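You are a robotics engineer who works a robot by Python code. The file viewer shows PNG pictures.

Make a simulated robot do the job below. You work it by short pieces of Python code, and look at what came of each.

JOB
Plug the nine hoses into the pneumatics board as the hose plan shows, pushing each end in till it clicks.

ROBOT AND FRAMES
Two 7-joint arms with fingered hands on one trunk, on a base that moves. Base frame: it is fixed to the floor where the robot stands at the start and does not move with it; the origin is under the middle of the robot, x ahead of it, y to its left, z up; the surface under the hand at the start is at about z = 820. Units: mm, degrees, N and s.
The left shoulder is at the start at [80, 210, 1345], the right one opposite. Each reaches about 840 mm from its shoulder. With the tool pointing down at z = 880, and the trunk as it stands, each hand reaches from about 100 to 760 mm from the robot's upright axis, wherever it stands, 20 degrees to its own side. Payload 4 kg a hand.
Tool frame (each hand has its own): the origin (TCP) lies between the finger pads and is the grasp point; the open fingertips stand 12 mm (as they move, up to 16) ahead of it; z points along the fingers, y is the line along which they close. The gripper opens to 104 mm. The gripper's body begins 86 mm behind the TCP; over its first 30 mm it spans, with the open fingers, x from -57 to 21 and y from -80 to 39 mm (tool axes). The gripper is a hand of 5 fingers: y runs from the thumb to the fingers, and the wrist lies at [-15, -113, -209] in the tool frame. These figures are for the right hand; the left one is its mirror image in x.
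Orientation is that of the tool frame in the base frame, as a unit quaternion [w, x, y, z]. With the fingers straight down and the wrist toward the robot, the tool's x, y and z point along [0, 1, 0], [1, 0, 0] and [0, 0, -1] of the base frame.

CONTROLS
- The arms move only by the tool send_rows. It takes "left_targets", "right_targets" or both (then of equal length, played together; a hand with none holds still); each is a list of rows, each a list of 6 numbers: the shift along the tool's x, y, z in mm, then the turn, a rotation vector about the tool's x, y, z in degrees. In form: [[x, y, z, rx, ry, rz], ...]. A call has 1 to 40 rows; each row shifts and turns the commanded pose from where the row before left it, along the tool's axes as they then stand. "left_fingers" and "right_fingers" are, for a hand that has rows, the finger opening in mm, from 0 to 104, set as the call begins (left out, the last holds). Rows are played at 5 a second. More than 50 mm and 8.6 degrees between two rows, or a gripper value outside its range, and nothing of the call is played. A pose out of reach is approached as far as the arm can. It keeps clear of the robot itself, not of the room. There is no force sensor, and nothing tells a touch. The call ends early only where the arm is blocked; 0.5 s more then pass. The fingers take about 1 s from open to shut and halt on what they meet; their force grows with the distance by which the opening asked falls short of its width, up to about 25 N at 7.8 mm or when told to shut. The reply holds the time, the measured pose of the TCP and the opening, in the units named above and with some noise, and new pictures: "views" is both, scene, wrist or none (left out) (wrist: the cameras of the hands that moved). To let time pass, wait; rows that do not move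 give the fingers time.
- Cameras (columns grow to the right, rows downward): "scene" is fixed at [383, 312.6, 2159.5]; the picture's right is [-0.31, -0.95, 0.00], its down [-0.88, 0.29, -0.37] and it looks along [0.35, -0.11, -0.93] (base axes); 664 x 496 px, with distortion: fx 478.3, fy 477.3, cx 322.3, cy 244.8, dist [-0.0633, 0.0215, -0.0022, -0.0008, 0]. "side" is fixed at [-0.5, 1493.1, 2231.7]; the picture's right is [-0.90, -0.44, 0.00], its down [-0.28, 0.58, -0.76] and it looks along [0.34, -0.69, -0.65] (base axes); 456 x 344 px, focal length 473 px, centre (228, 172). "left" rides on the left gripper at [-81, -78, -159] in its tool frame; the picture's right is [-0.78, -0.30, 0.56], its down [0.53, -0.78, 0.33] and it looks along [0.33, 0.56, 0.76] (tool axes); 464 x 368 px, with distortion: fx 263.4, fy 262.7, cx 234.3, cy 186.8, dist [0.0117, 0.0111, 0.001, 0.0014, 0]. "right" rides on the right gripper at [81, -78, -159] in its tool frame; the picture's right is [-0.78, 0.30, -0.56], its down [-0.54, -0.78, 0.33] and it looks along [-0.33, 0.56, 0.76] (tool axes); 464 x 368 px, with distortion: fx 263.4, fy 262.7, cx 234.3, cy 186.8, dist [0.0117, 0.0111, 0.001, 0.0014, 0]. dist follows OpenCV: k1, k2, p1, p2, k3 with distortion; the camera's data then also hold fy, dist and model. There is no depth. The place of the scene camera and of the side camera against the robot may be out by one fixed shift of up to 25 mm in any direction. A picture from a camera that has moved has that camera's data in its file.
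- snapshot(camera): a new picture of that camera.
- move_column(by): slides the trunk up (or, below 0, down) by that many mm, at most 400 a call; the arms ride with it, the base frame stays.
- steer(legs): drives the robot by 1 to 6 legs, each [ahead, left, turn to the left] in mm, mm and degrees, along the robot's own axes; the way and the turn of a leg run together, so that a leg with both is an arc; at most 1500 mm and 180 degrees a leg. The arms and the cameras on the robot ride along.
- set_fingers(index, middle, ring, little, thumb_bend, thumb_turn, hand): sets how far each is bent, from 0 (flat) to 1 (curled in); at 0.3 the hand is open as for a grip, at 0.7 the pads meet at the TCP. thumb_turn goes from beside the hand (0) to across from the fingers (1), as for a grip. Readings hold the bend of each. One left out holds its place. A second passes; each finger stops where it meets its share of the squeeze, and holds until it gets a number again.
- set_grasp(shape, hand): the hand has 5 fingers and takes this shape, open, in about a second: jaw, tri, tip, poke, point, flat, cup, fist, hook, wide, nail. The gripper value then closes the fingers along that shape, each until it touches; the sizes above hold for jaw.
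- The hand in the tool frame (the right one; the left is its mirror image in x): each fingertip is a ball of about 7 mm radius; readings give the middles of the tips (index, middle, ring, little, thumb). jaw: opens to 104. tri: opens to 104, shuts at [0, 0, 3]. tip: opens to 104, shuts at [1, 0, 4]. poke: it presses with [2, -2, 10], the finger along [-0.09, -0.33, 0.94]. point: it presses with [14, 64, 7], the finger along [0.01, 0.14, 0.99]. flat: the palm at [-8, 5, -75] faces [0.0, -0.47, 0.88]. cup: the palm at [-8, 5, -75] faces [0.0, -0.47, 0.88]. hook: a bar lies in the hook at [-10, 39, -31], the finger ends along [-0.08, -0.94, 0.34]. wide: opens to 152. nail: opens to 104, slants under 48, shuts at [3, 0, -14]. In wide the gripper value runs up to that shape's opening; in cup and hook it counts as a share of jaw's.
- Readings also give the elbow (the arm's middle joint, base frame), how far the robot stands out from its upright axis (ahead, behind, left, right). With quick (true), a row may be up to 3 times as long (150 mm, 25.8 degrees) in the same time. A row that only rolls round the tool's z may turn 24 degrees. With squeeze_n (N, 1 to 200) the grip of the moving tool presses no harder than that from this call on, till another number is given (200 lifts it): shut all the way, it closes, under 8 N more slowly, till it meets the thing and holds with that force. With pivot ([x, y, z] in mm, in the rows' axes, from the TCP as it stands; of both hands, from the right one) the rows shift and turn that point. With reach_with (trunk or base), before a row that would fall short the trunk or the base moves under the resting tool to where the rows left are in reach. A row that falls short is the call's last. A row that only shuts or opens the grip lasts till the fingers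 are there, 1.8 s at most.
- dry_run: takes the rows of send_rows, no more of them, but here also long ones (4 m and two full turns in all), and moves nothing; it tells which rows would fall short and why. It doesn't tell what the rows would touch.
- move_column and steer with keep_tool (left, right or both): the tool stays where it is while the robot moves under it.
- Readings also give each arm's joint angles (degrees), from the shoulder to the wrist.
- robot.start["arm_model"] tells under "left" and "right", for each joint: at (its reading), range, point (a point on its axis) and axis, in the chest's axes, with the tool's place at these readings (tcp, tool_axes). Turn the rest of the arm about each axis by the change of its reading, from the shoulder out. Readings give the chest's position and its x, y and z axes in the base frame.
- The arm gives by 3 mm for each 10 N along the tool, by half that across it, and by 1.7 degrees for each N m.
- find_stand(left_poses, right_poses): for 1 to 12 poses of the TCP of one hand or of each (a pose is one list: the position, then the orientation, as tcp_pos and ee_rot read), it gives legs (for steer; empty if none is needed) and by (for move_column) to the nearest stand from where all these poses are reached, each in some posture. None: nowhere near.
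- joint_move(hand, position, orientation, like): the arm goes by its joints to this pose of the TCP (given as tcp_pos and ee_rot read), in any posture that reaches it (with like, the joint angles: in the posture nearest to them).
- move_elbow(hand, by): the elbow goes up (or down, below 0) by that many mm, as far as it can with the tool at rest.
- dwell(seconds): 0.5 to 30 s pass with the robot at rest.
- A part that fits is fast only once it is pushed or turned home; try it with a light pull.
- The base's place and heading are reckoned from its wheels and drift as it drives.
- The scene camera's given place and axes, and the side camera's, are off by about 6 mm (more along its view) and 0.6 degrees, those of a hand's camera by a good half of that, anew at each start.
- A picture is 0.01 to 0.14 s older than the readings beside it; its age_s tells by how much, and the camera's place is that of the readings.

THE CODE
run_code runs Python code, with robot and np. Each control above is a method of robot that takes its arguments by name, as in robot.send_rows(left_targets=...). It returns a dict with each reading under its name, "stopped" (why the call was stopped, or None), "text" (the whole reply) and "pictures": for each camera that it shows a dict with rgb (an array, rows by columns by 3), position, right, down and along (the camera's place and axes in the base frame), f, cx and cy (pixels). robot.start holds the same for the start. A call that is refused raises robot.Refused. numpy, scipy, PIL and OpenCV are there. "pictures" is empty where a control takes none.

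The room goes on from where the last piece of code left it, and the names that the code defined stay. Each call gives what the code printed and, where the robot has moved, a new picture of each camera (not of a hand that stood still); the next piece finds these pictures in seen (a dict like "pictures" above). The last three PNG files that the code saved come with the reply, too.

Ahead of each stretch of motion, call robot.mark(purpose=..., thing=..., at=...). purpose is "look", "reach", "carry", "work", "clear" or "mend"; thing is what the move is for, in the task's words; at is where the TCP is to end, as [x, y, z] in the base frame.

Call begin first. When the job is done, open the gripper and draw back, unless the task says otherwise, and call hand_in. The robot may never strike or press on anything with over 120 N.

Request:
begin()

```text
The code runs in /workdir/runs/start0.
t: 0.0
left_tcp_pos: [404.9, 434.7, 1330.9]
left_ee_rot: [0.0, 0.707, 0.707, -0.002]
left_gripper_width: 103.8
left_shape: jaw
left_bend: [0.3, 0.3, 0.3, 0.3, 0.3, 0.97]
left_fingertips: [[-5.9, 58.2, 3.2], [10.7, 59.0, 4.3], [29.1, 60.3, -0.5], [42.9, 56.8, -19.6], [0.1, -59.2, 1.8]]
left_joint angles: [73.2, 79.8, -27.9, 96.1, 72.7, -115.4, 5.5]
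left_elbow: [158.7, 493.4, 1273.4]
right_tcp_pos: [427.7, 15.8, 1372.2]
right_ee_rot: [0.0, 0.707, 0.707, -0.001]
right_gripper_width: 103.5
right_shape: jaw
right_bend: [0.3, 0.3, 0.3, 0.3, 0.3, 0.97]
right_fingertips: [[5.9, 58.0, 2.8], [-11.1, 59.1, 4.0], [-27.8, 58.6, 0.0], [-42.6, 57.1, -18.9], [-0.3, -58.7, 2.8]]
right_joint angles: [8.3, 112.5, -58.9, 90.9, 74.7, -115.4, 76.4]
right_elbow: [354.1, -269.7, 1451.6]
trunk travel left (down, up): [-720.0, 120.0]
robot x, y, heading: [1.8, -1.8, 0.0]
stands out: [504.0, 270.0, 555.0, 331.0]
chest position: [2.3, 1.0, 1345.6]
chest axes: [[1.0, 0.0, -0.0024], [0.0, 1.0, -0.0013], [0.0024, 0.0013, 1.0]]
at 0 s; pictures: scene, right, left, side
```

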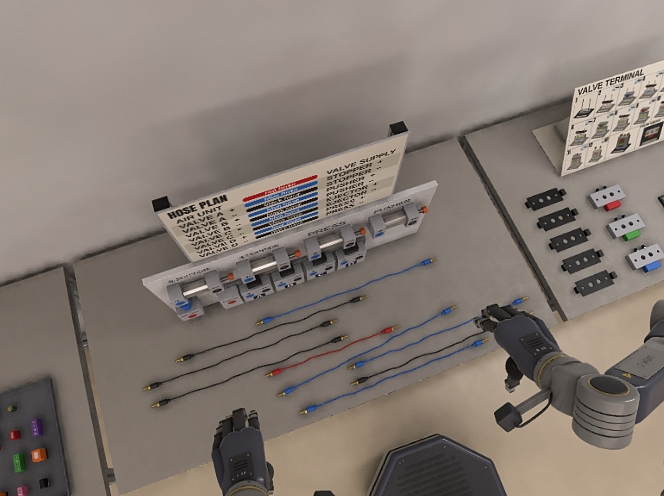

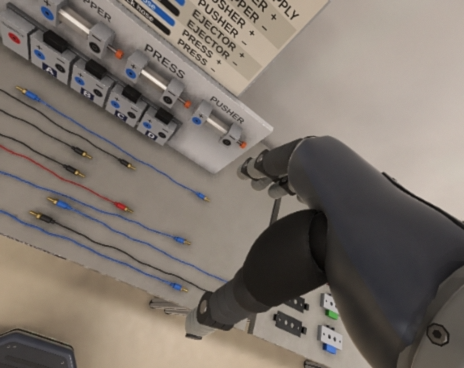

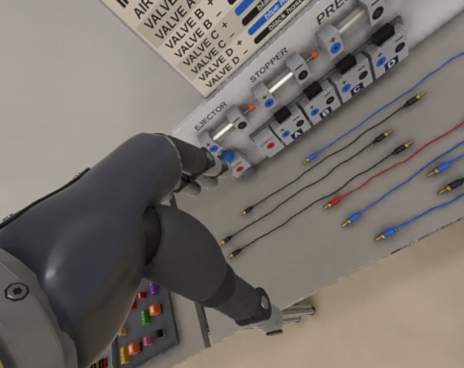

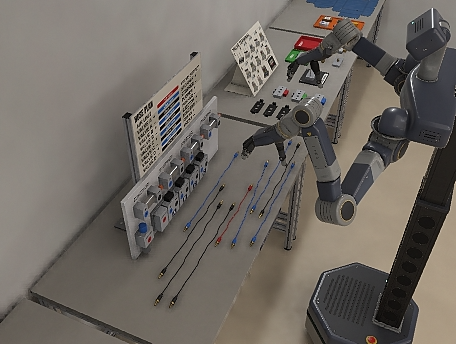

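```python
import cv2, numpy as np, json
from PIL import Image
S=robot.start
print(S.keys())
for k,p in S['pictures'].items():
    print(k,{kk:(vv if kk!='rgb' else vv.shape) for kk,vv in p.items()})
def zoom(rgb,box,s,name):
    x0,y0,x1,y1=box
    im=cv2.resize(rgb[y0:y1,x0:x1],None,fx=s,fy=s,interpolation=cv2.INTER_CUBIC)
    Image.fromarray(im).save(name)
zoom(S['pictures']['scene']['rgb'],(130,110,450,330),4,'a.png')
zoom(S['pictures']['left']['rgb'],(130,0,464,270),4,'b.png')
zoom(S['pictures']['right']['rgb'],(0,0,340,300),4,'c.png')
print(S['arm_model'])
```

```text
dict_keys(['stopped', 'text', 't', 'left_tcp_pos', 'left_ee_rot', 'left_gripper_width', 'left_shape', 'left_bend', 'left_fingertips', 'left_joint angles', 'left_elbow', 'right_tcp_pos', 'right_ee_rot', 'right_gripper_width', 'right_shape', 'right_bend', 'right_fingertips', 'right_joint angles', 'right_elbow', 'trunk travel left (down, up)', 'robot x, y, heading', 'stands out', 'chest position', 'chest axes', 'pictures', 'arm_model'])
scene {'position': array([ 383. ,  312.6, 2159.5]), 'right': array([-0.3082, -0.9513,  0.    ]), 'down': array([-0.8833,  0.2862, -0.3713]), 'along': array([ 0.3532, -0.1144, -0.9285]), 'f': 478.3, 'cx': 322.3, 'cy': 244.8, 'fy': 477.3, 'dist': array([-0.0633,  0.0215, -0.0022, -0.0008,  0.    ]), 'model': 'radial', 'age_s': 0.119, 'rgb': (496, 664, 3)}
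right {'position': array([ 349.5,   97.3, 1532.7]), 'right': array([ 0.296 , -0.7758,  0.5572]), 'down': array([-0.7778, -0.5343, -0.3307]), 'along': array([ 0.5544, -0.3356, -0.7616]), 'f': 263.4, 'cx': 234.3, 'cy': 186.8, 'fy': 262.7, 'dist': array([0.0117, 0.0111, 0.001 , 0.0014, 0.    ]), 'model': 'radial', 'age_s': 0.096, 'rgb': (368, 464, 3)}
left {'position': array([ 323.7,  352.1, 1489.5]), 'right': array([-0.2975, -0.7764, -0.5555]), 'down': array([-0.7769,  0.5351, -0.3319]), 'along': array([ 0.555 ,  0.3328, -0.7624]), 'f': 263.4, 'cx': 234.3, 'cy': 186.8, 'fy': 262.7, 'dist': array([0.0117, 0.0111, 0.001 , 0.0014, 0.    ]), 'model': 'radial', 'age_s': 0.104, 'rgb': (368, 464, 3)}
side {'position': array([-5.0000e-01,  1.4931e+03,  2.2317e+03]), 'right': array([-0.8973, -0.4414,  0.    ]), 'down': array([-0.2848,  0.579 , -0.7639]), 'along': array([ 0.3372, -0.6855, -0.6453]), 'f': 472.6, 'cx': 228.0, 'cy': 172.0, 'age_s': 0.103, 'rgb': (344, 456, 3)}
{'left': {'at': [73.2, 79.78, -27.9, 96.15, 72.73, -115.36, 5.49], 'range': [[-107.0, 107.0], [-66.0, 124.0], [-147.0, 147.0], [2.0, 147.0], [-164.0, 164.0], [-115.0, 115.0], [-172.0, 172.0]], 'point': [[76.7, 208.1, 70.6], [76.8, 208.2, 0.6], [102.5, 293.0, -15.2], [152.5, 490.6, -69.5], [189.7, 463.5, 17.0], [283.1, 445.7, 197.5], [325.4, 445.7, 141.7]], 'axis': [[-0.0024, -0.0013, 1.0], [0.9573, -0.2891, 0.0019], [-0.2849, -0.9423, 0.1755], [0.8231, -0.3343, -0.459], [-0.4579, 0.0872, -0.8847], [-0.0763, -0.9954, -0.0587], [-0.6042, -0.0006, 0.7968]], 'slides': [False, False, False, False, False, False, False], 'tcp': [397.2, 430.9, -11.4], 'tool_axes': [[0.0, 1.0, 0.0008], [1.0, 0.0, 0.003], [0.003, 0.0008, -1.0]]}, 'right': {'at': [8.25, 112.48, -58.93, 90.94, 74.69, -115.38, 76.37], 'range': [[-107.0, 107.0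], [-66.0, 124.0], [-147.0, 147.0], [2.0, 147.0], [-164.0, 164.0], [-115.0, 115.0], [-172.0, 172.0]], 'point': [[76.7, -211.9, 70.0], [76.8, -211.8, 0.0], [159.0, -223.8, 34.6], [352.4, -269.2, 105.8], [325.6, -182.6, 143.2], [307.6, -3.6, 239.3], [349.9, -3.6, 183.6]], 'axis': [[0.0024, 0.0013, -1.0], [-0.1435, -0.9896, -0.0017], [0.9135, -0.1331, 0.3844], [-0.4001, -0.4648, 0.7899], [-0.0885, 0.8774, 0.4715], [0.7743, -0.2372, 0.5867], [0.6041, 0.0006, -0.7969]], 'slides': [False, False, False, False, False, False, False], 'tcp': [421.7, 11.6, 30.5], 'tool_axes': [[0.0009, 1.0, 0.0014], [1.0, -0.0009, 0.0029], [0.0029, 0.0014, -1.0]]}}
at 0 s; pictures: a.png, b.png, c.png
```

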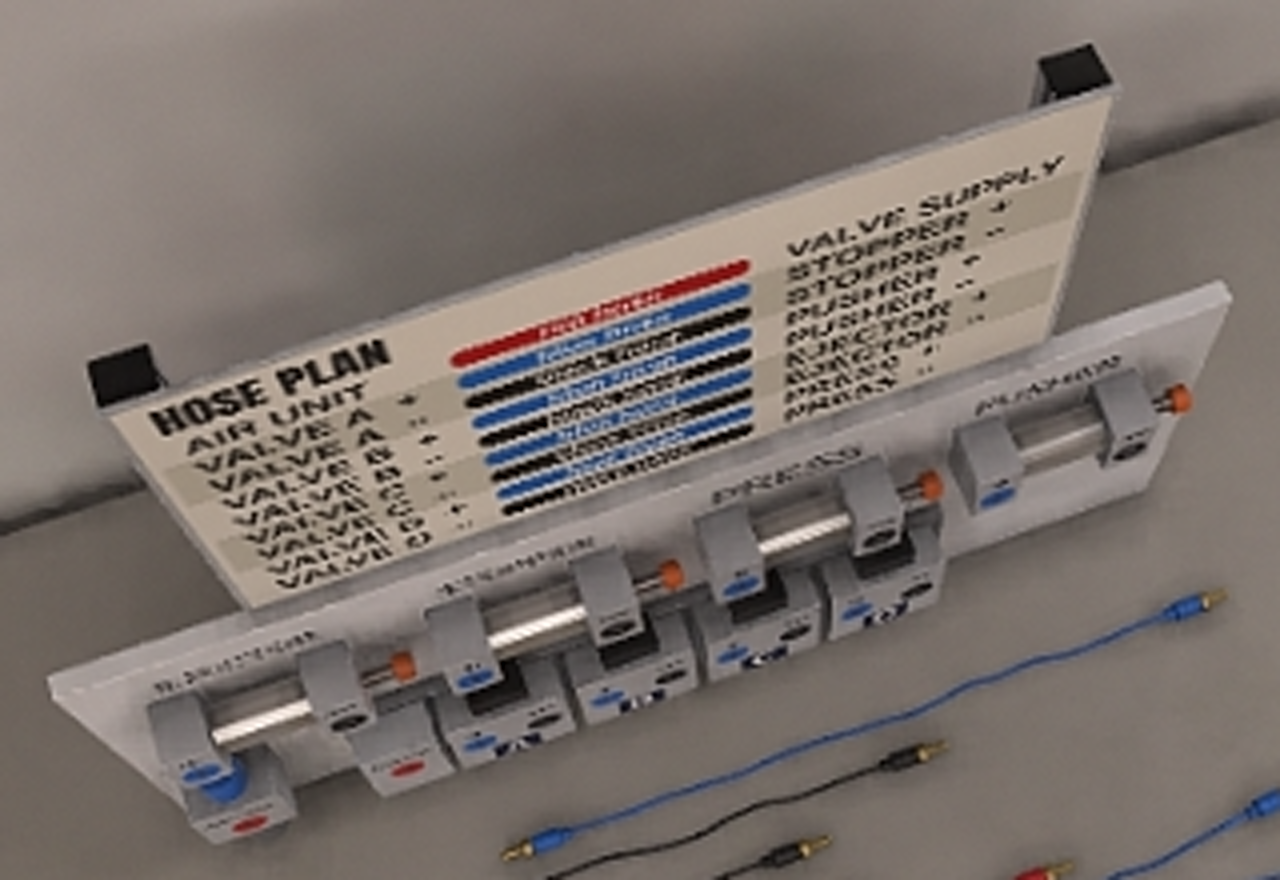

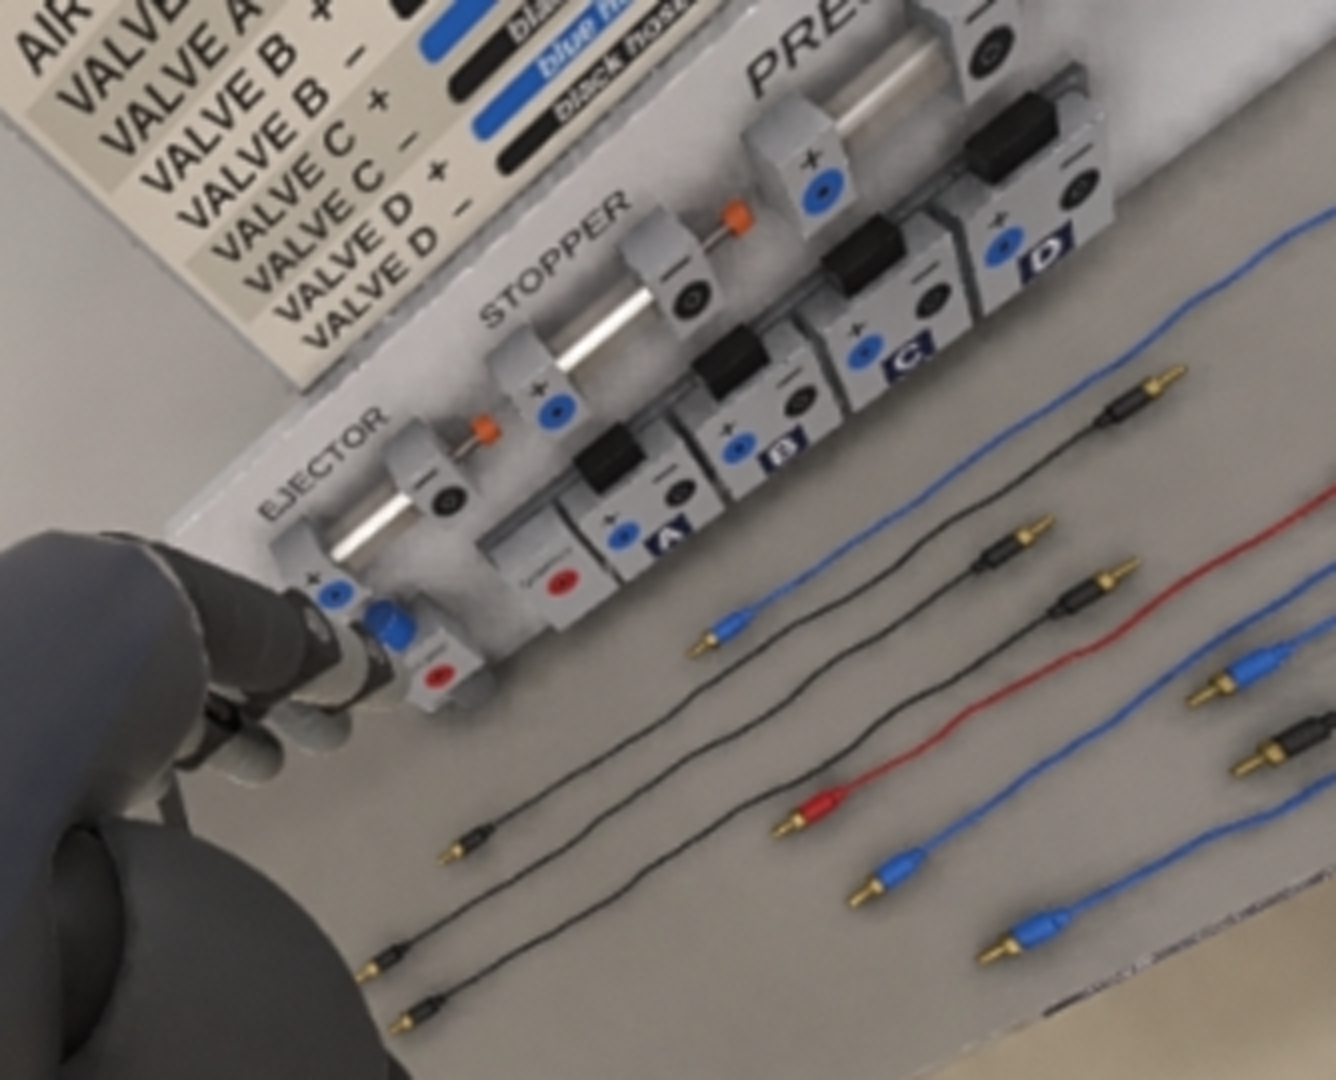

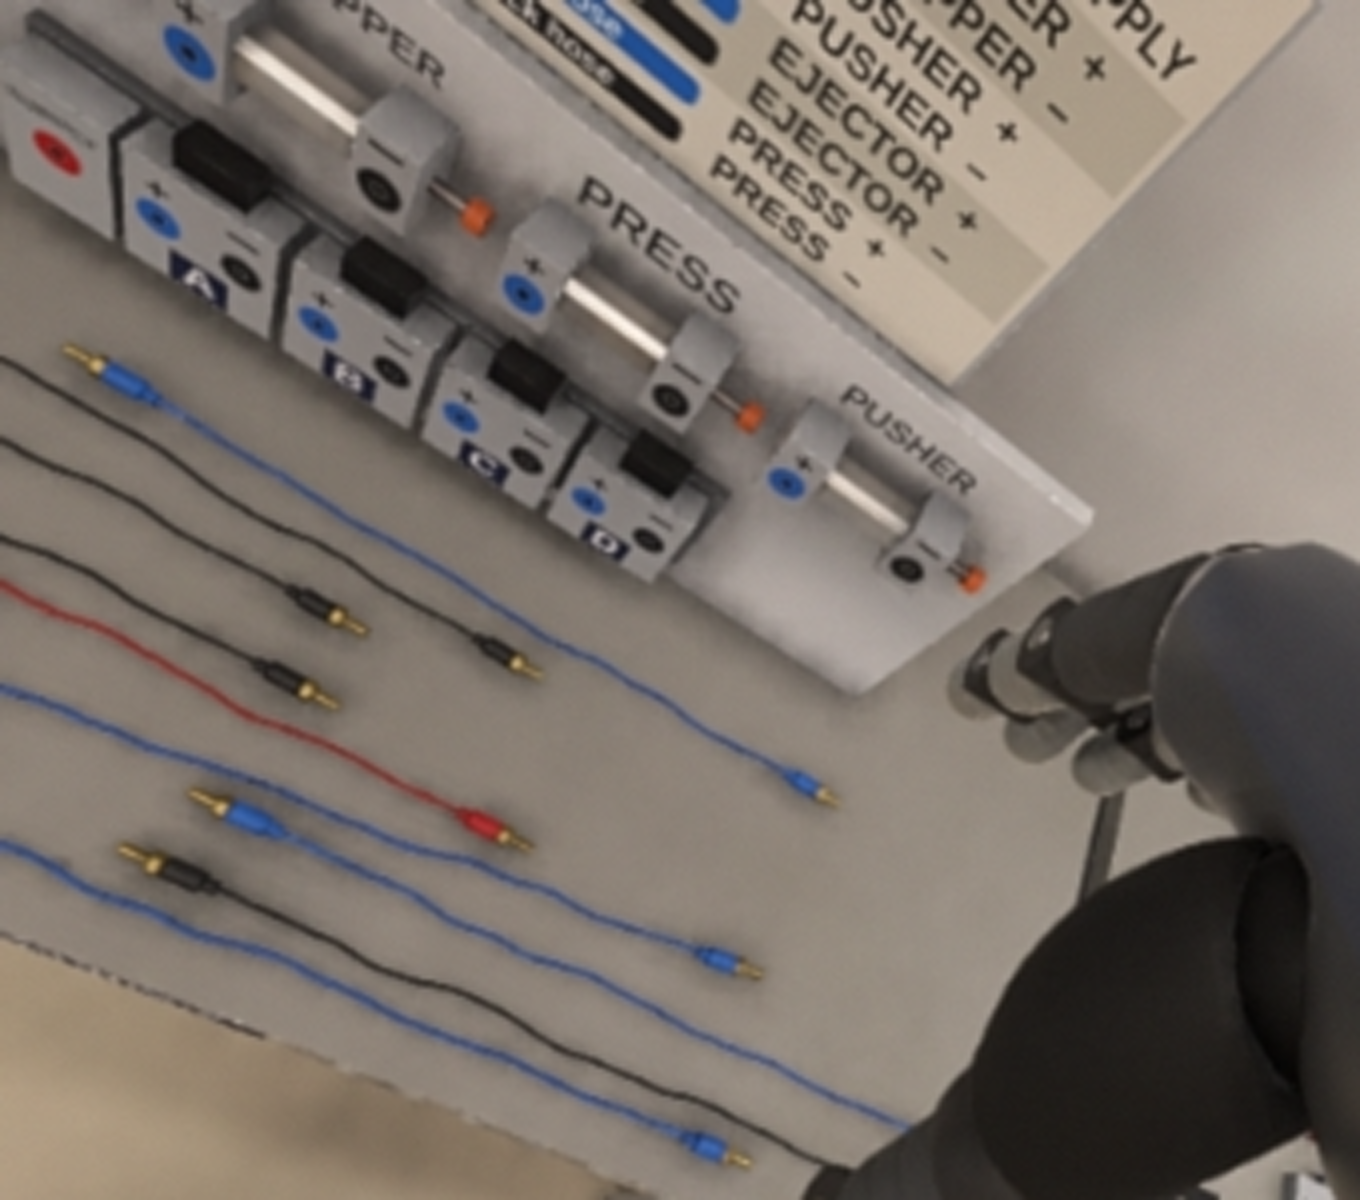

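```python
import time
from scipy.spatial.transform import Rotation as Rot
from scipy.optimize import least_squares
def camK(p):
    K=np.array([[p['f'],0,p['cx']],[0,p.get('fy',p['f']),p['cy']],[0,0,1.]])
    d=np.array(p.get('dist',np.zeros(5)),float)
    return K,d
def camR(p):
    M=np.array([p['right'],p['down'],p['along']],float)
    U,_,Vt=np.linalg.svd(M); return U@Vt
def proj(p,X):
    X=np.atleast_2d(np.array(X,float)); K,d=camK(p)
    Xc=(X-p['position'])@camR(p).T
    uv,_=cv2.projectPoints(Xc,np.zeros(3),np.zeros(3),K,d)
    return uv[:,0,:]
def ray(p,uv):
    K,d=camK(p)
    n=cv2.undistortPoints(np.array(uv,float).reshape(-1,1,2),K,d)[:,0,:]
    v=np.c_[n,np.ones(len(n))]@camR(p)
    v/=np.linalg.norm(v,axis=1)[:,None]
    return v if len(v)>1 else v[0]
def onz(p,uv,z):
    r=ray(p,uv); return p['position']+r*((z-p['position'][2])/r[...,2])[...,None] if r.ndim>1 else p['position']+r*(z-p['position'][2])/r[2]
def tri(obs):
    A=np.zeros((3,3));b=np.zeros(3)
    for p,uv in obs:
        r=ray(p,uv);P=np.eye(3)-np.outer(r,r);A+=P;b+=P@p['position']
    X=np.linalg.solve(A,b)
    return X,[np.round(proj(p,X)[0]-uv,1) for p,uv in obs]
def avgsnap(cam,n=6):
    ps=[robot.snapshot(camera=cam)['pictures'][cam] for i in range(n)]
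    p=dict(ps[-1]); p['rgb']=np.mean([q['rgb'].astype(float) for q in ps],0).round().astype(np.uint8)
    p['position']=np.mean([q['position'] for q in ps],0)
    for k in('right','down','along'): p[k]=np.mean([q[k] for q in ps],0)
    return p
t=time.time()
P0={c:avgsnap(c,5) for c in('scene','left','right','side')}
print(time.time()-t)
r=robot.snapshot(camera='left'); print(r['text'])
def zoomg(p,box,s,name,step=10,pts=None):
    rgb=p['rgb'] if isinstance(p,dict) else p
    x0,y0,x1,y1=[int(v) for v in box]
    x0=max(x0,0);y0=max(y0,0);x1=min(x1,rgb.shape[1]);y1=min(y1,rgb.shape[0])
    im=cv2.resize(rgb[y0:y1,x0:x1],None,fx=s,fy=s,interpolation=cv2.INTER_CUBIC).copy()
    if step:
      for x in range((x0//step+1)*step,x1,step):
        X=int((x-x0+.5)*s); cv2.line(im,(X,0),(X,8),(255,255,0),1); 
        if x%(2*step)==0: cv2.putText(im,str(x),(X-12,20),0,0.4,(255,255,0),1)
      for y in range((y0//step+1)*step,y1,step):
        Y=int((y-y0+.5)*s); cv2.line(im,(0,Y),(8,Y),(255,255,0),1); 
        if y%(2*step)==0: cv2.putText(im,str(y),(10,Y+4),0,0.4,(255,255,0),1)
    if pts is not None:
        for q in pts:
            cv2.drawMarker(im,(int(round((q[0]-x0+.5)*s-.5)),int(round((q[1]-y0+.5)*s-.5))),(0,255,0),cv2.MARKER_CROSS,7,1)
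    if name: Image.fromarray(im).save(name)
    return im
zoomg(P0['scene'],(130,230,350,430),6,'a.png')
zoomg(P0['scene'],(320,230,540,430),6,'b.png')
zoomg(P0['side'],(100,50,320,320),5,'c.png')
```

```text
13.964410066604614
taken
at 0 s; pictures: a.png, b.png, c.png
```

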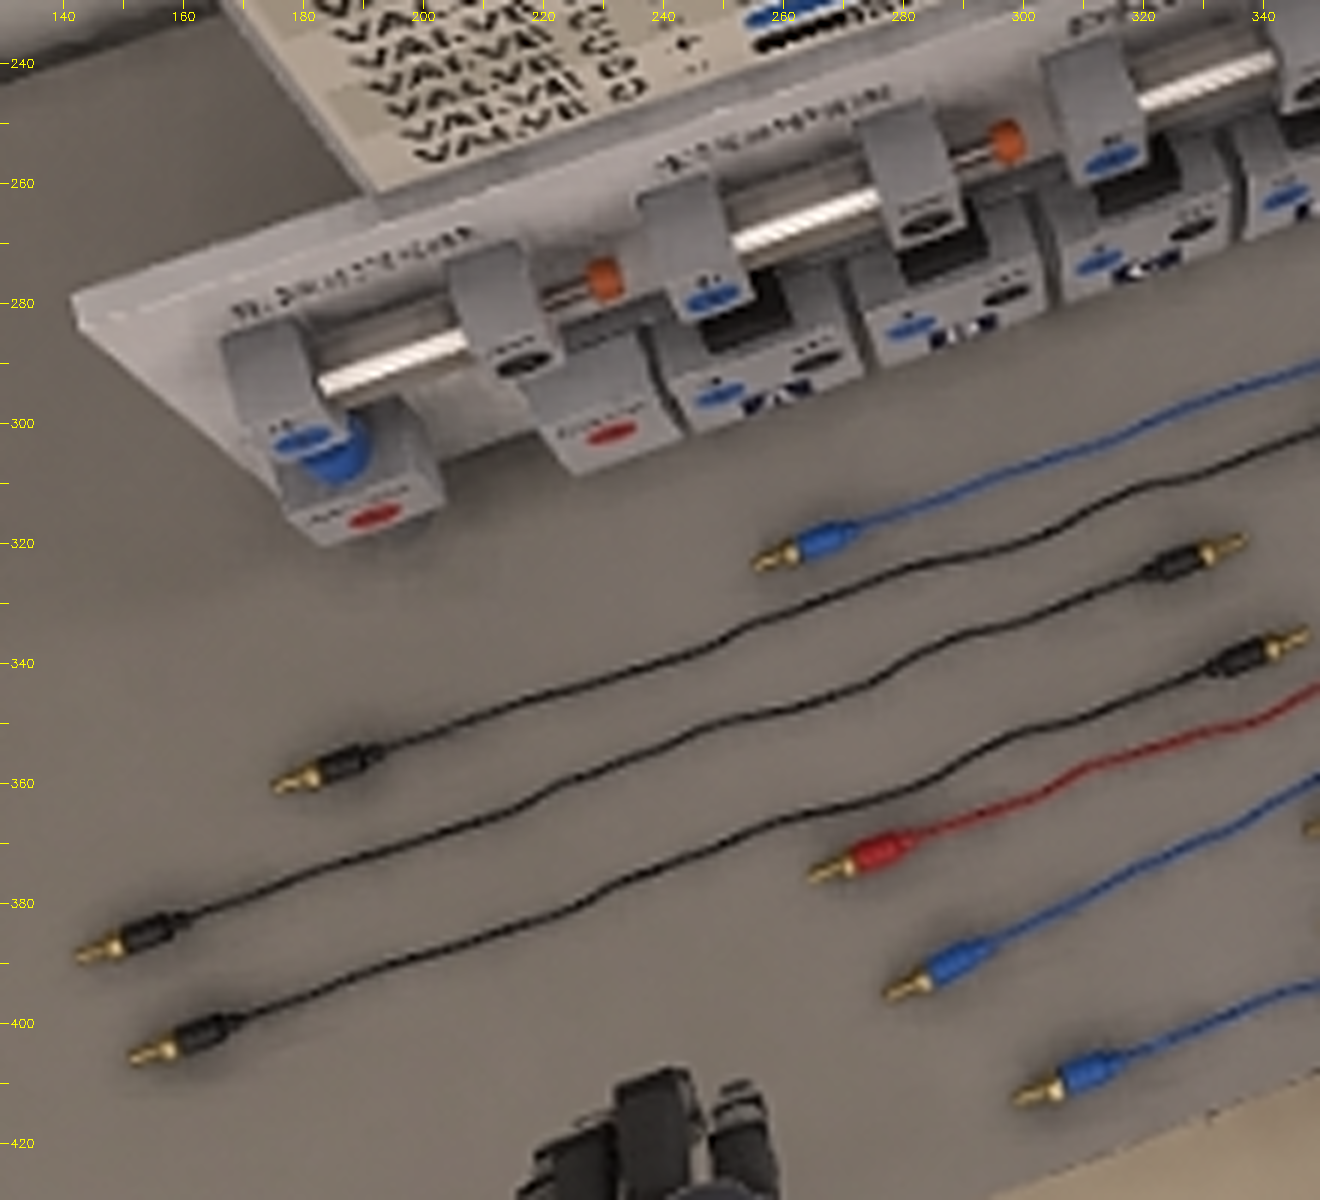

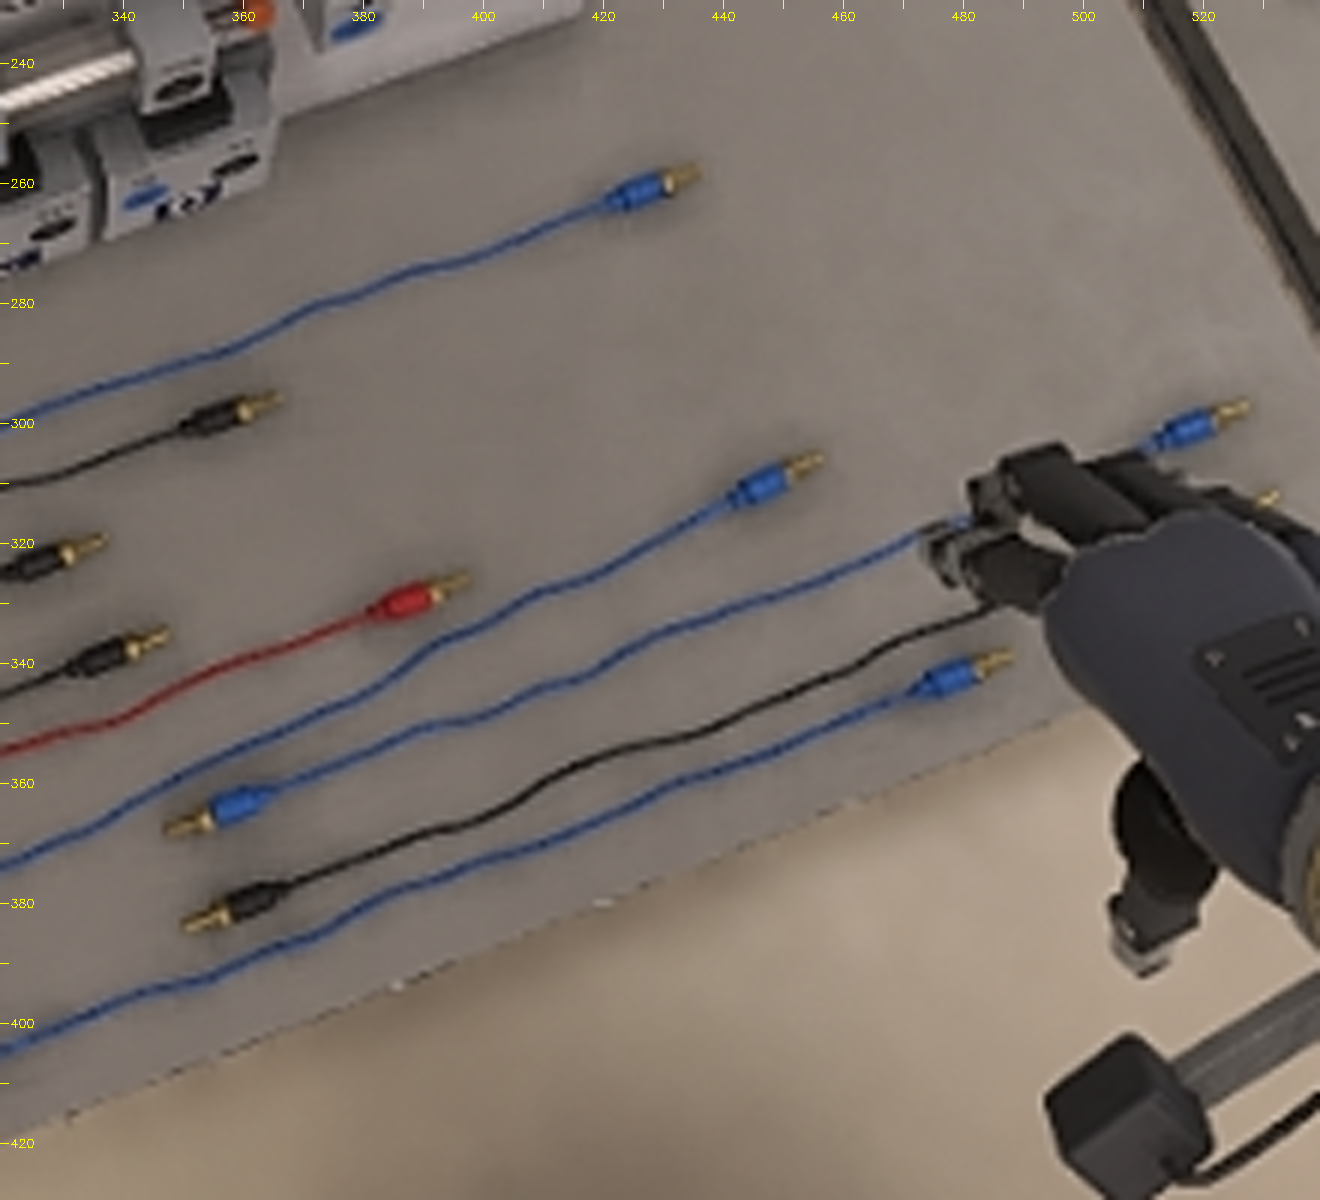

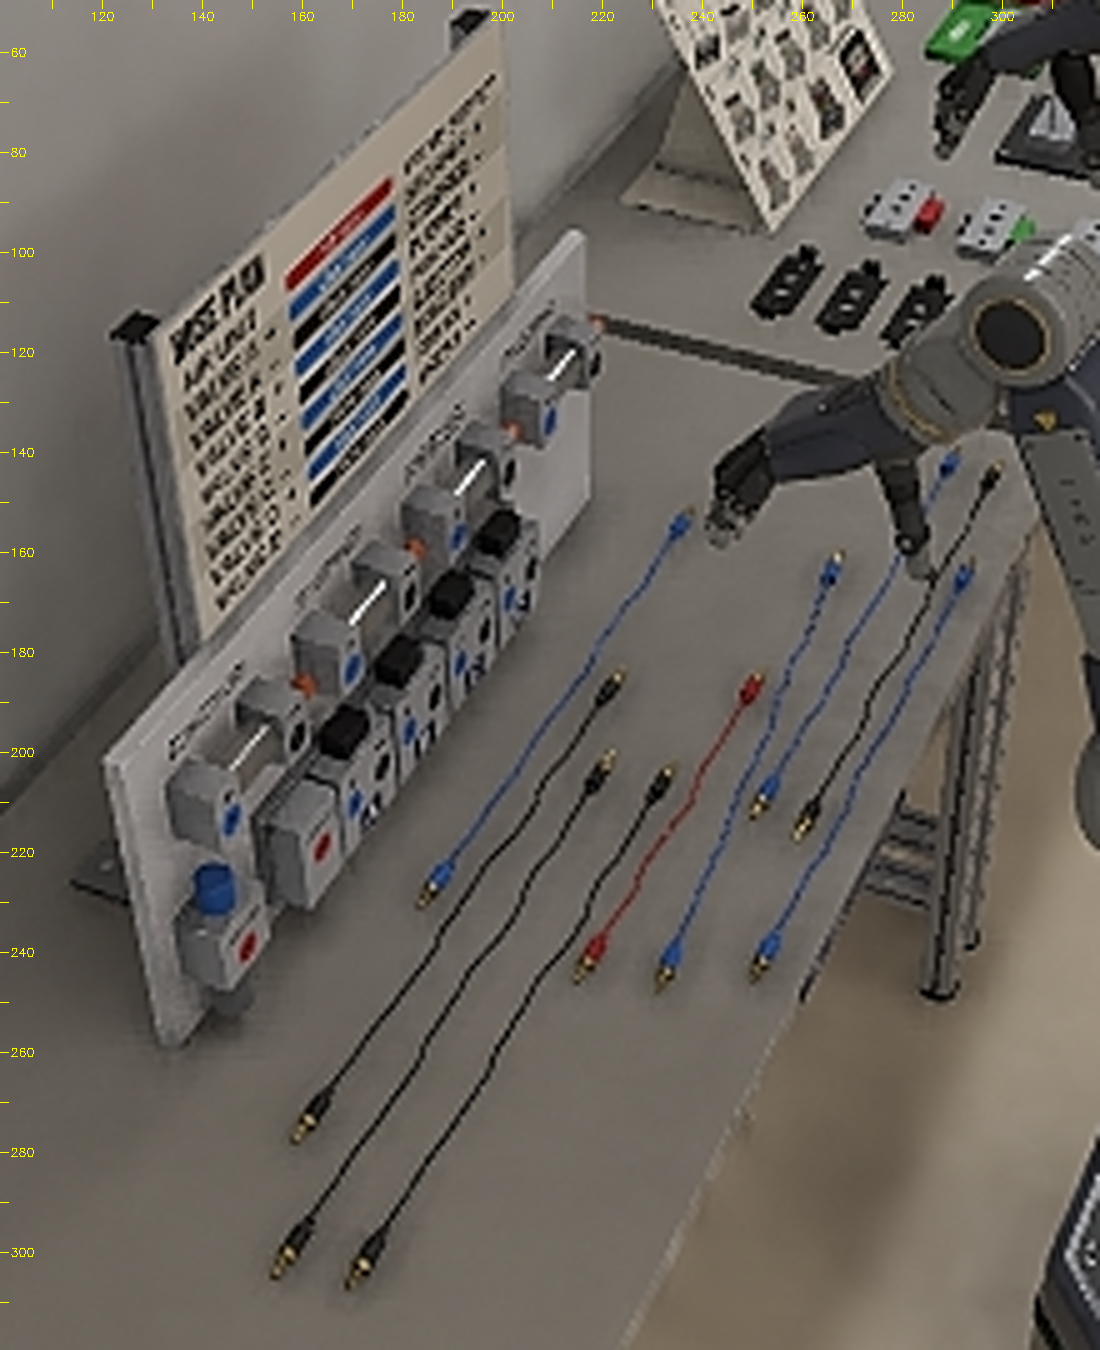

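```python
zoomg(P0['left'],(190,0,464,270),5,'a.png')
zoomg(P0['right'],(0,0,270,300),5,'b.png')
zoomg(P0['scene'],(290,180,450,290),8,'c.png')
```

```text
at 0 s; pictures: a.png, b.png, c.png
```

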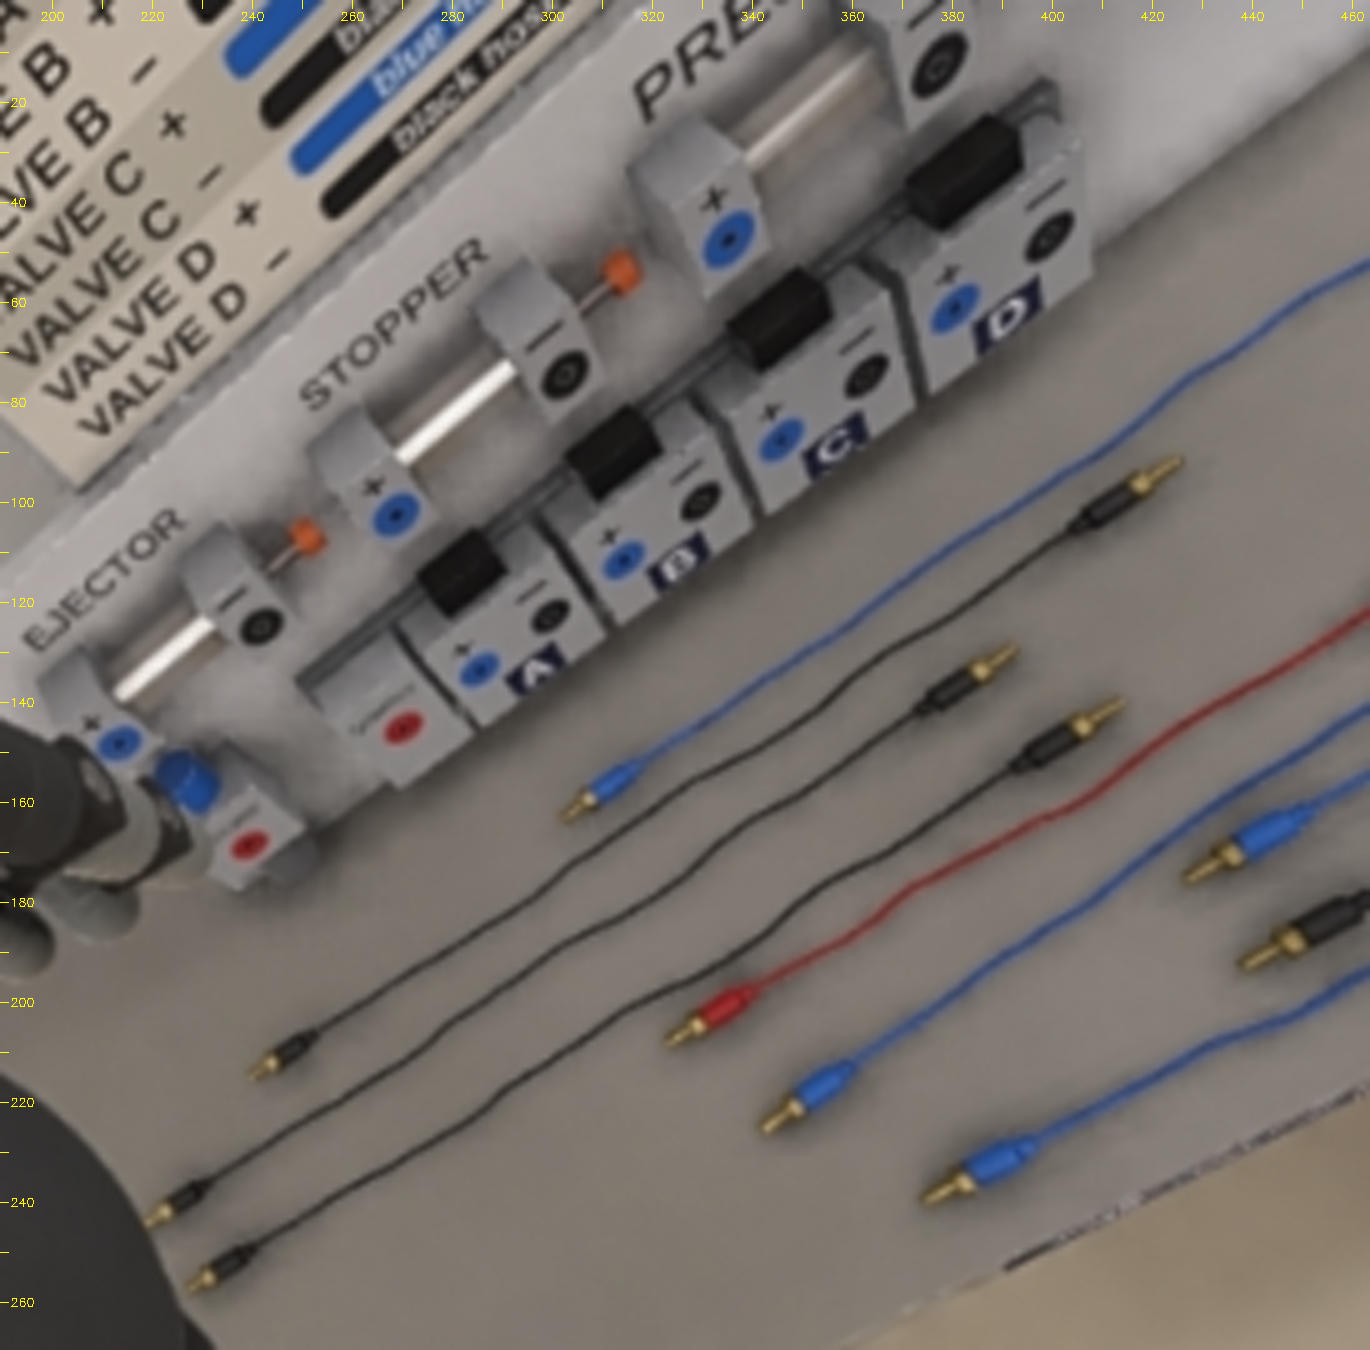

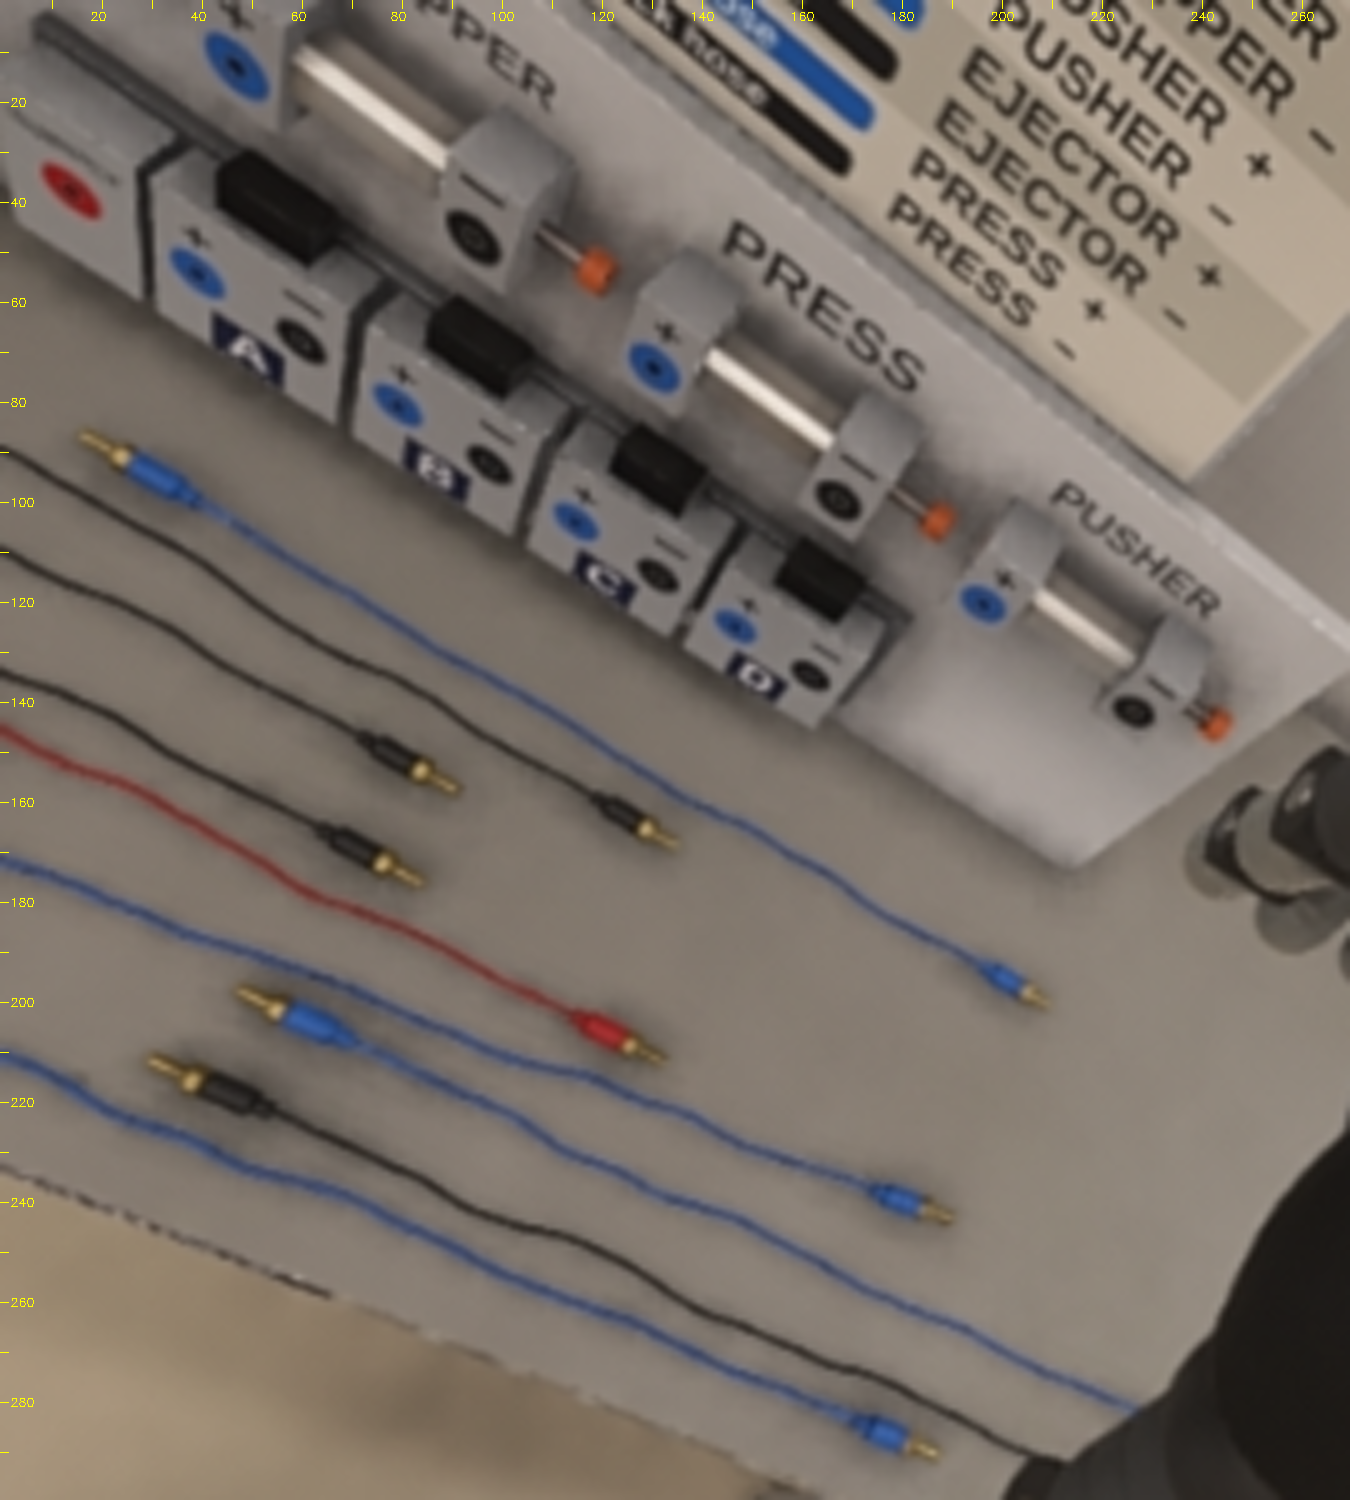

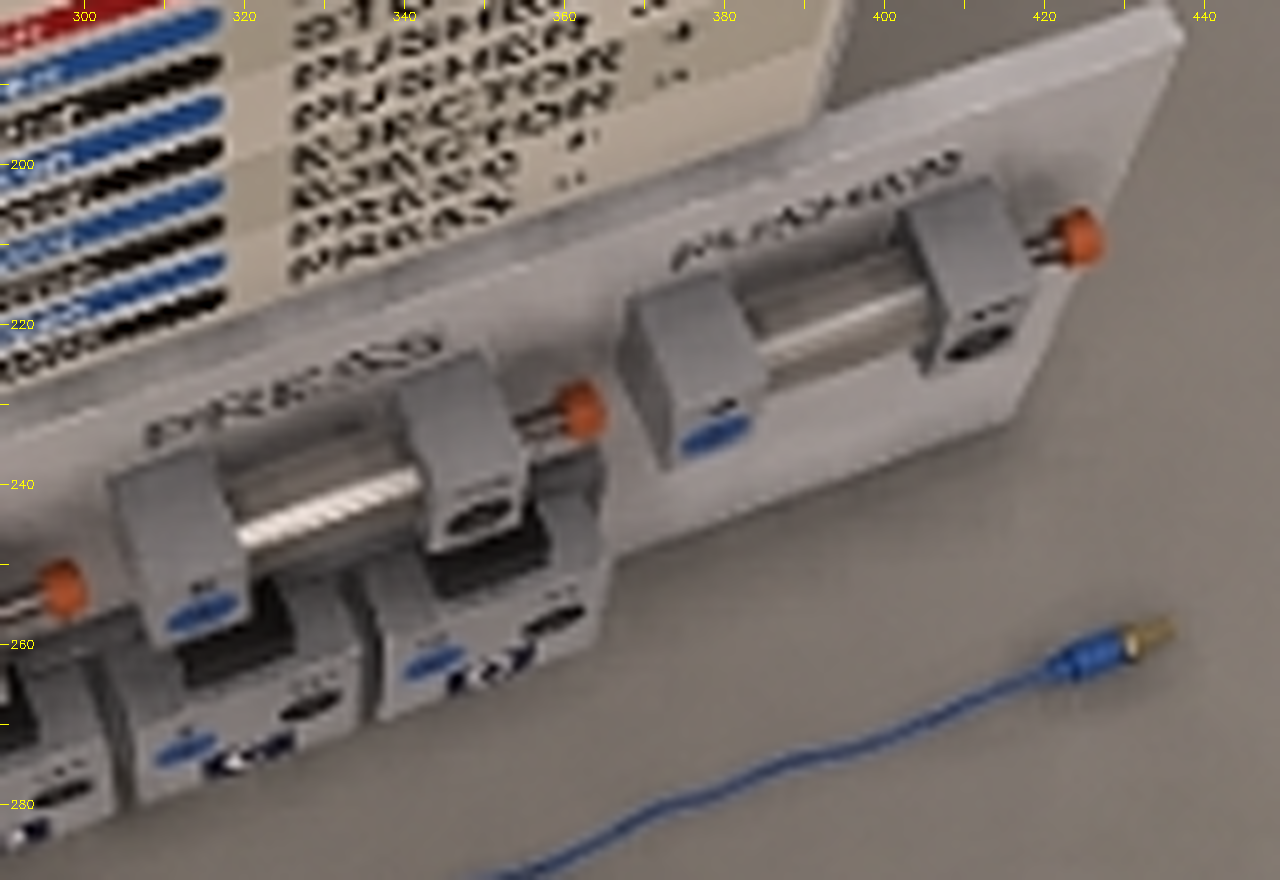

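```python
def Z(x0,y0,s,d): return {k:np.array([x0+v[0]/s-.5+.5/s,y0+v[1]/s-.5+.5/s]) for k,v in d.items()}
O0={}
O0['left']=Z(190,0,5,{'EJ+':(119,743),'EJ-':(261,626),'ST+':(396,514),'ST-':(565,374),'PR+':(729,240),'PR-':(939,65),'AIR':(249,845),'SUP':(403,727),'A+':(479,670),'A-':(550,616),'B+':(624,560),'B-':(700,501),'C+':(781,440),'C-':(866,375),'D+':(955,308),'D-':(1049,236),
 't1L':(562,821),'c1L':(589,799),'t2L':(249,1079),'c2L':(272,1063),'c3L':(164,1211),'t4L':(188,1290),'c4L':(209,1276),'t5L':(666,1045),'c5L':(697,1025),'t6L':(762,1132),'c6L':(796,1108),'t9L':(922,1201),'c9L':(963,1182),'t7L':(1184,881),'c7L':(1229,856),'t8L':(1241,968),'c8L':(1291,942),'t2R':(1183,460),'c2R':(1142,483),'t3R':(1018,649),'c3R':(982,669),'t4R':(1124,703),'c4R':(1083,726),'o1':(308,537),'o2':(623,272)})
O0['right']=Z(0,0,5,{'ST+':(236,66),'ST-':(473,237),'PR+':(655,368),'PR-':(838,499),'PU+':(983,604),'PU-':(1133,711),'SUP':(72,191),'A+':(197,273),'A-':(301,341),'B+':(398,405),'B-':(489,464),'C+':(576,521),'C-':(657,575),'D+':(735,626),'D-':(810,675),
 't1L':(80,434),'c1L':(121,456),'t1R':(1050,1005),'c1R':(1028,991),'t2R':(678,846),'c2R':(646,828),'t3R':(459,790),'c3R':(421,770),'t4R':(423,882),'c4R':(383,862),'t5R':(666,1059),'c5R':(629,1044),'t6R':(955,1218),'c6R':(926,1208),'t7L':(237,991),'c7L':(276,1008),'t8L':(149,1061),'c8L':(192,1080),'t9R':(940,1454),'c9R':(911,1444),'o2':(596,272),'o3':(937,522),'o4':(1214,724)})
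O0['scene']={**Z(130,230,6,{'EJ+':(302,441),'EJ-':(523,364),'ST+':(713,298),'ST-':(927,223),'PR+':(1111,159),'AIR':(375,516),'SUP':(612,433),'A+':(720,396),'A-':(817,362),'B+':(911,328),'B-':(1006,295),'C+':(1099,262),'C-':(1193,229),'D+':(1286,197),
 't1L':(752,567),'c1L':(791,553),'t2L':(274,791),'c2L':(312,777),'t3L':(76,960),'c3L':(115,947),'t4L':(129,1062),'c4L':(169,1049),'t5L':(808,880),'c5L':(846,866),'t6L':(884,997),'c6L':(923,982),'t9L':(1015,1103),'c9L':(1054,1090),'t3R':(1247,539),'c3R':(1208,554),'t4R':(1309,634),'c4R':(1272,649),'o1':(605,279),'o2':(1008,143)}),
 **Z(290,180,8,{'PR-':(479,517),'PU+':(715,434),'PU-':(979,343),'D-':(553,618),'o3':(582,410),'o4':(1081,238)}),
 **Z(320,230,6,{'t1R':(698,171),'c1R':(671,183),'t2R':(282,397),'c2R':(245,411),'t5R':(471,578),'c5R':(437,592),'t6R':(823,457),'c6R':(790,473),'t7L':(165,831),'c7L':(205,818),'t8L':(183,928),'c8L':(223,914),'t7R':(1250,405),'c7R':(1218,417),'t9R':(1013,654),'c9R':(980,667),'t8R':(1279,496)})}
O0['side']=Z(100,50,5,{'EJ+':(231,820),'EJ-':(297,735),'ST+':(352,667),'ST-':(409,593),'PR+':(459,537),'PU+':(549,421),'AIR':(247,946),'SUP':(322,846),'A+':(355,803),'A-':(383,765),'B+':(409,731),'B-':(434,697),'C+':(461,664),'C-':(485,632),'D+':(509,600),'D-':(532,570),
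 'c2L':(309,1120),'c3L':(289,1253),'c4L':(363,1265),'c1L':(429,892),'c5L':(587,964),'c6L':(666,973),'c9L':(761,963),'c7L':(761,802),'c8L':(804,824),'t3L':(274,1279),'t4L':(350,1290),'t2L':(293,1143),'o1':(304,685),'o2':(415,549)})
def adj(p,x):
    q=dict(p); R=Rot.from_rotvec(np.radians(x[3:6])).as_matrix()
    q['position']=p['position']+x[:3]
    for k in('right','down','along'): q[k]=R@p[k]
    return q
cams=['left','right','scene','side']
names=sorted({k for c in cams for k in O0[c] if sum(k in O0[d] for d in cams)>=2})
X0=np.array([tri([(P0[c],O0[c][k]) for c in cams if k in O0[c]])[0] for k in names])
sig={'left':[2.5]*3+[.3]*3,'right':[2.5]*3+[.3]*3,'scene':[14]*3+[.5]*3,'side':[14]*3+[.5]*3}
def res(x):
    X=x[24:].reshape(-1,3);out=[]
    for i,c in enumerate(cams):
        q=adj(P0[c],x[6*i:6*i+6]); idx=[j for j,k in enumerate(names) if k in O0[c]]
        out.append(((proj(q,X[idx])-np.array([O0[c][names[j]] for j in idx]))/0.3).ravel())
        out.append(x[6*i:6*i+6]/np.array(sig[c]))
    return np.concatenate(out)
sol=least_squares(res,np.r_[np.zeros(24),X0.ravel()],loss='soft_l1')
print(np.round(sol.x[:24].reshape(4,6),2),np.sqrt(np.mean(sol.fun**2)))
W0=dict(zip(names,sol.x[24:].reshape(-1,3)))
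for k in names: print(k,np.round(W0[k],1))
PA={c:adj(P0[c],sol.x[6*i:6*i+6]) for i,c in enumerate(cams)}
```

```text
[[-3.700e-01  1.360e+00  7.900e-01  2.000e-02 -4.000e-02 -4.000e-02]
 [-2.800e-01 -1.670e+00 -6.000e-01  1.000e-02 -5.000e-02  4.700e-01]
 [ 1.247e+01  1.119e+01  3.920e+00  2.000e-01 -8.000e-02 -7.000e-02]
 [ 1.793e+01 -2.900e+00 -1.173e+01 -9.000e-02  8.000e-02 -2.400e-01]] 0.4586000849183834
A+ [791.8 406.  916.5]
A- [793.4 360.3 917. ]
AIR [785.3 567.6 916.7]
B+ [796.1 315.2 915.7]
B- [798.1 270.1 915.8]
C+ [799.8 224.6 915.7]
C- [801.4 179.2 915.9]
D+ [802.9 133.9 916. ]
D- [805.7  88.5 915.2]
EJ+ [ 785.   563.9 1044.4]
EJ- [ 788.9  470.8 1044.7]
PR+ [ 799.7  216.2 1043.6]
PR- [ 803.1  123.9 1044.1]
PU+ [ 807.    42.6 1043.3]
PU- [ 810.2  -49.5 1043.6]
ST+ [ 792.2  389.7 1044.6]
ST- [ 796.3  297.2 1044.6]
SUP [790.1 456.8 916.4]
c1L [732.3 400.  839.6]
c1R [ 752.2 -124.   846.8]
c2L [697.2 636.2 842.6]
c2R [709.5 112.4 843.5]
c3L [649.6 737.8 843. ]
c3R [669.9 213.8 844.1]
c4L [599.3 723.2 841.6]
c4R [618.6 199.7 842.8]
c5L [585.5 413.8 839.9]
c5R [599.   57.7 844.6]
c6L [526.1 395.3 839.8]
c6R [ 599.9 -122.5  845. ]
c7L [535.6 193.9 840.2]
c8L [493.  200.1 839.9]
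c9L [464.4 353.6 839.8]
c9R [ 487.1 -170.5  841.5]
o1 [ 810.4  429.2 1051.5]
o2 [ 816.   255.4 1052.5]
o3 [ 825.2   81.8 1050.1]
o4 [ 832.   -91.8 1050.6]
t1L [731.9 418.4 837.2]
t1R [ 755.5 -141.9  841.1]
t2L [697.9 655.7 838.8]
t2R [711.6  93.  838.9]
t3L [650.2 757.1 837.3]
t3R [672.5 195.  838.7]
t4L [599.6 742.2 837.8]
t4R [620.6 180.7 838.9]
t5L [584.7 431.9 839.6]
t5R [601.1  39.1 844.6]
t6L [525.6 414.4 833.2]
t6R [ 601.3 -138.7  850. ]
t7L [536.4 211.5 834.6]
t8L [493.4 218.5 835.9]
t9L [463.6 371.5 845.4]
t9R [ 487.  -183.9  851.2]
at 0 s; pictures: none, as the robot has not moved
```

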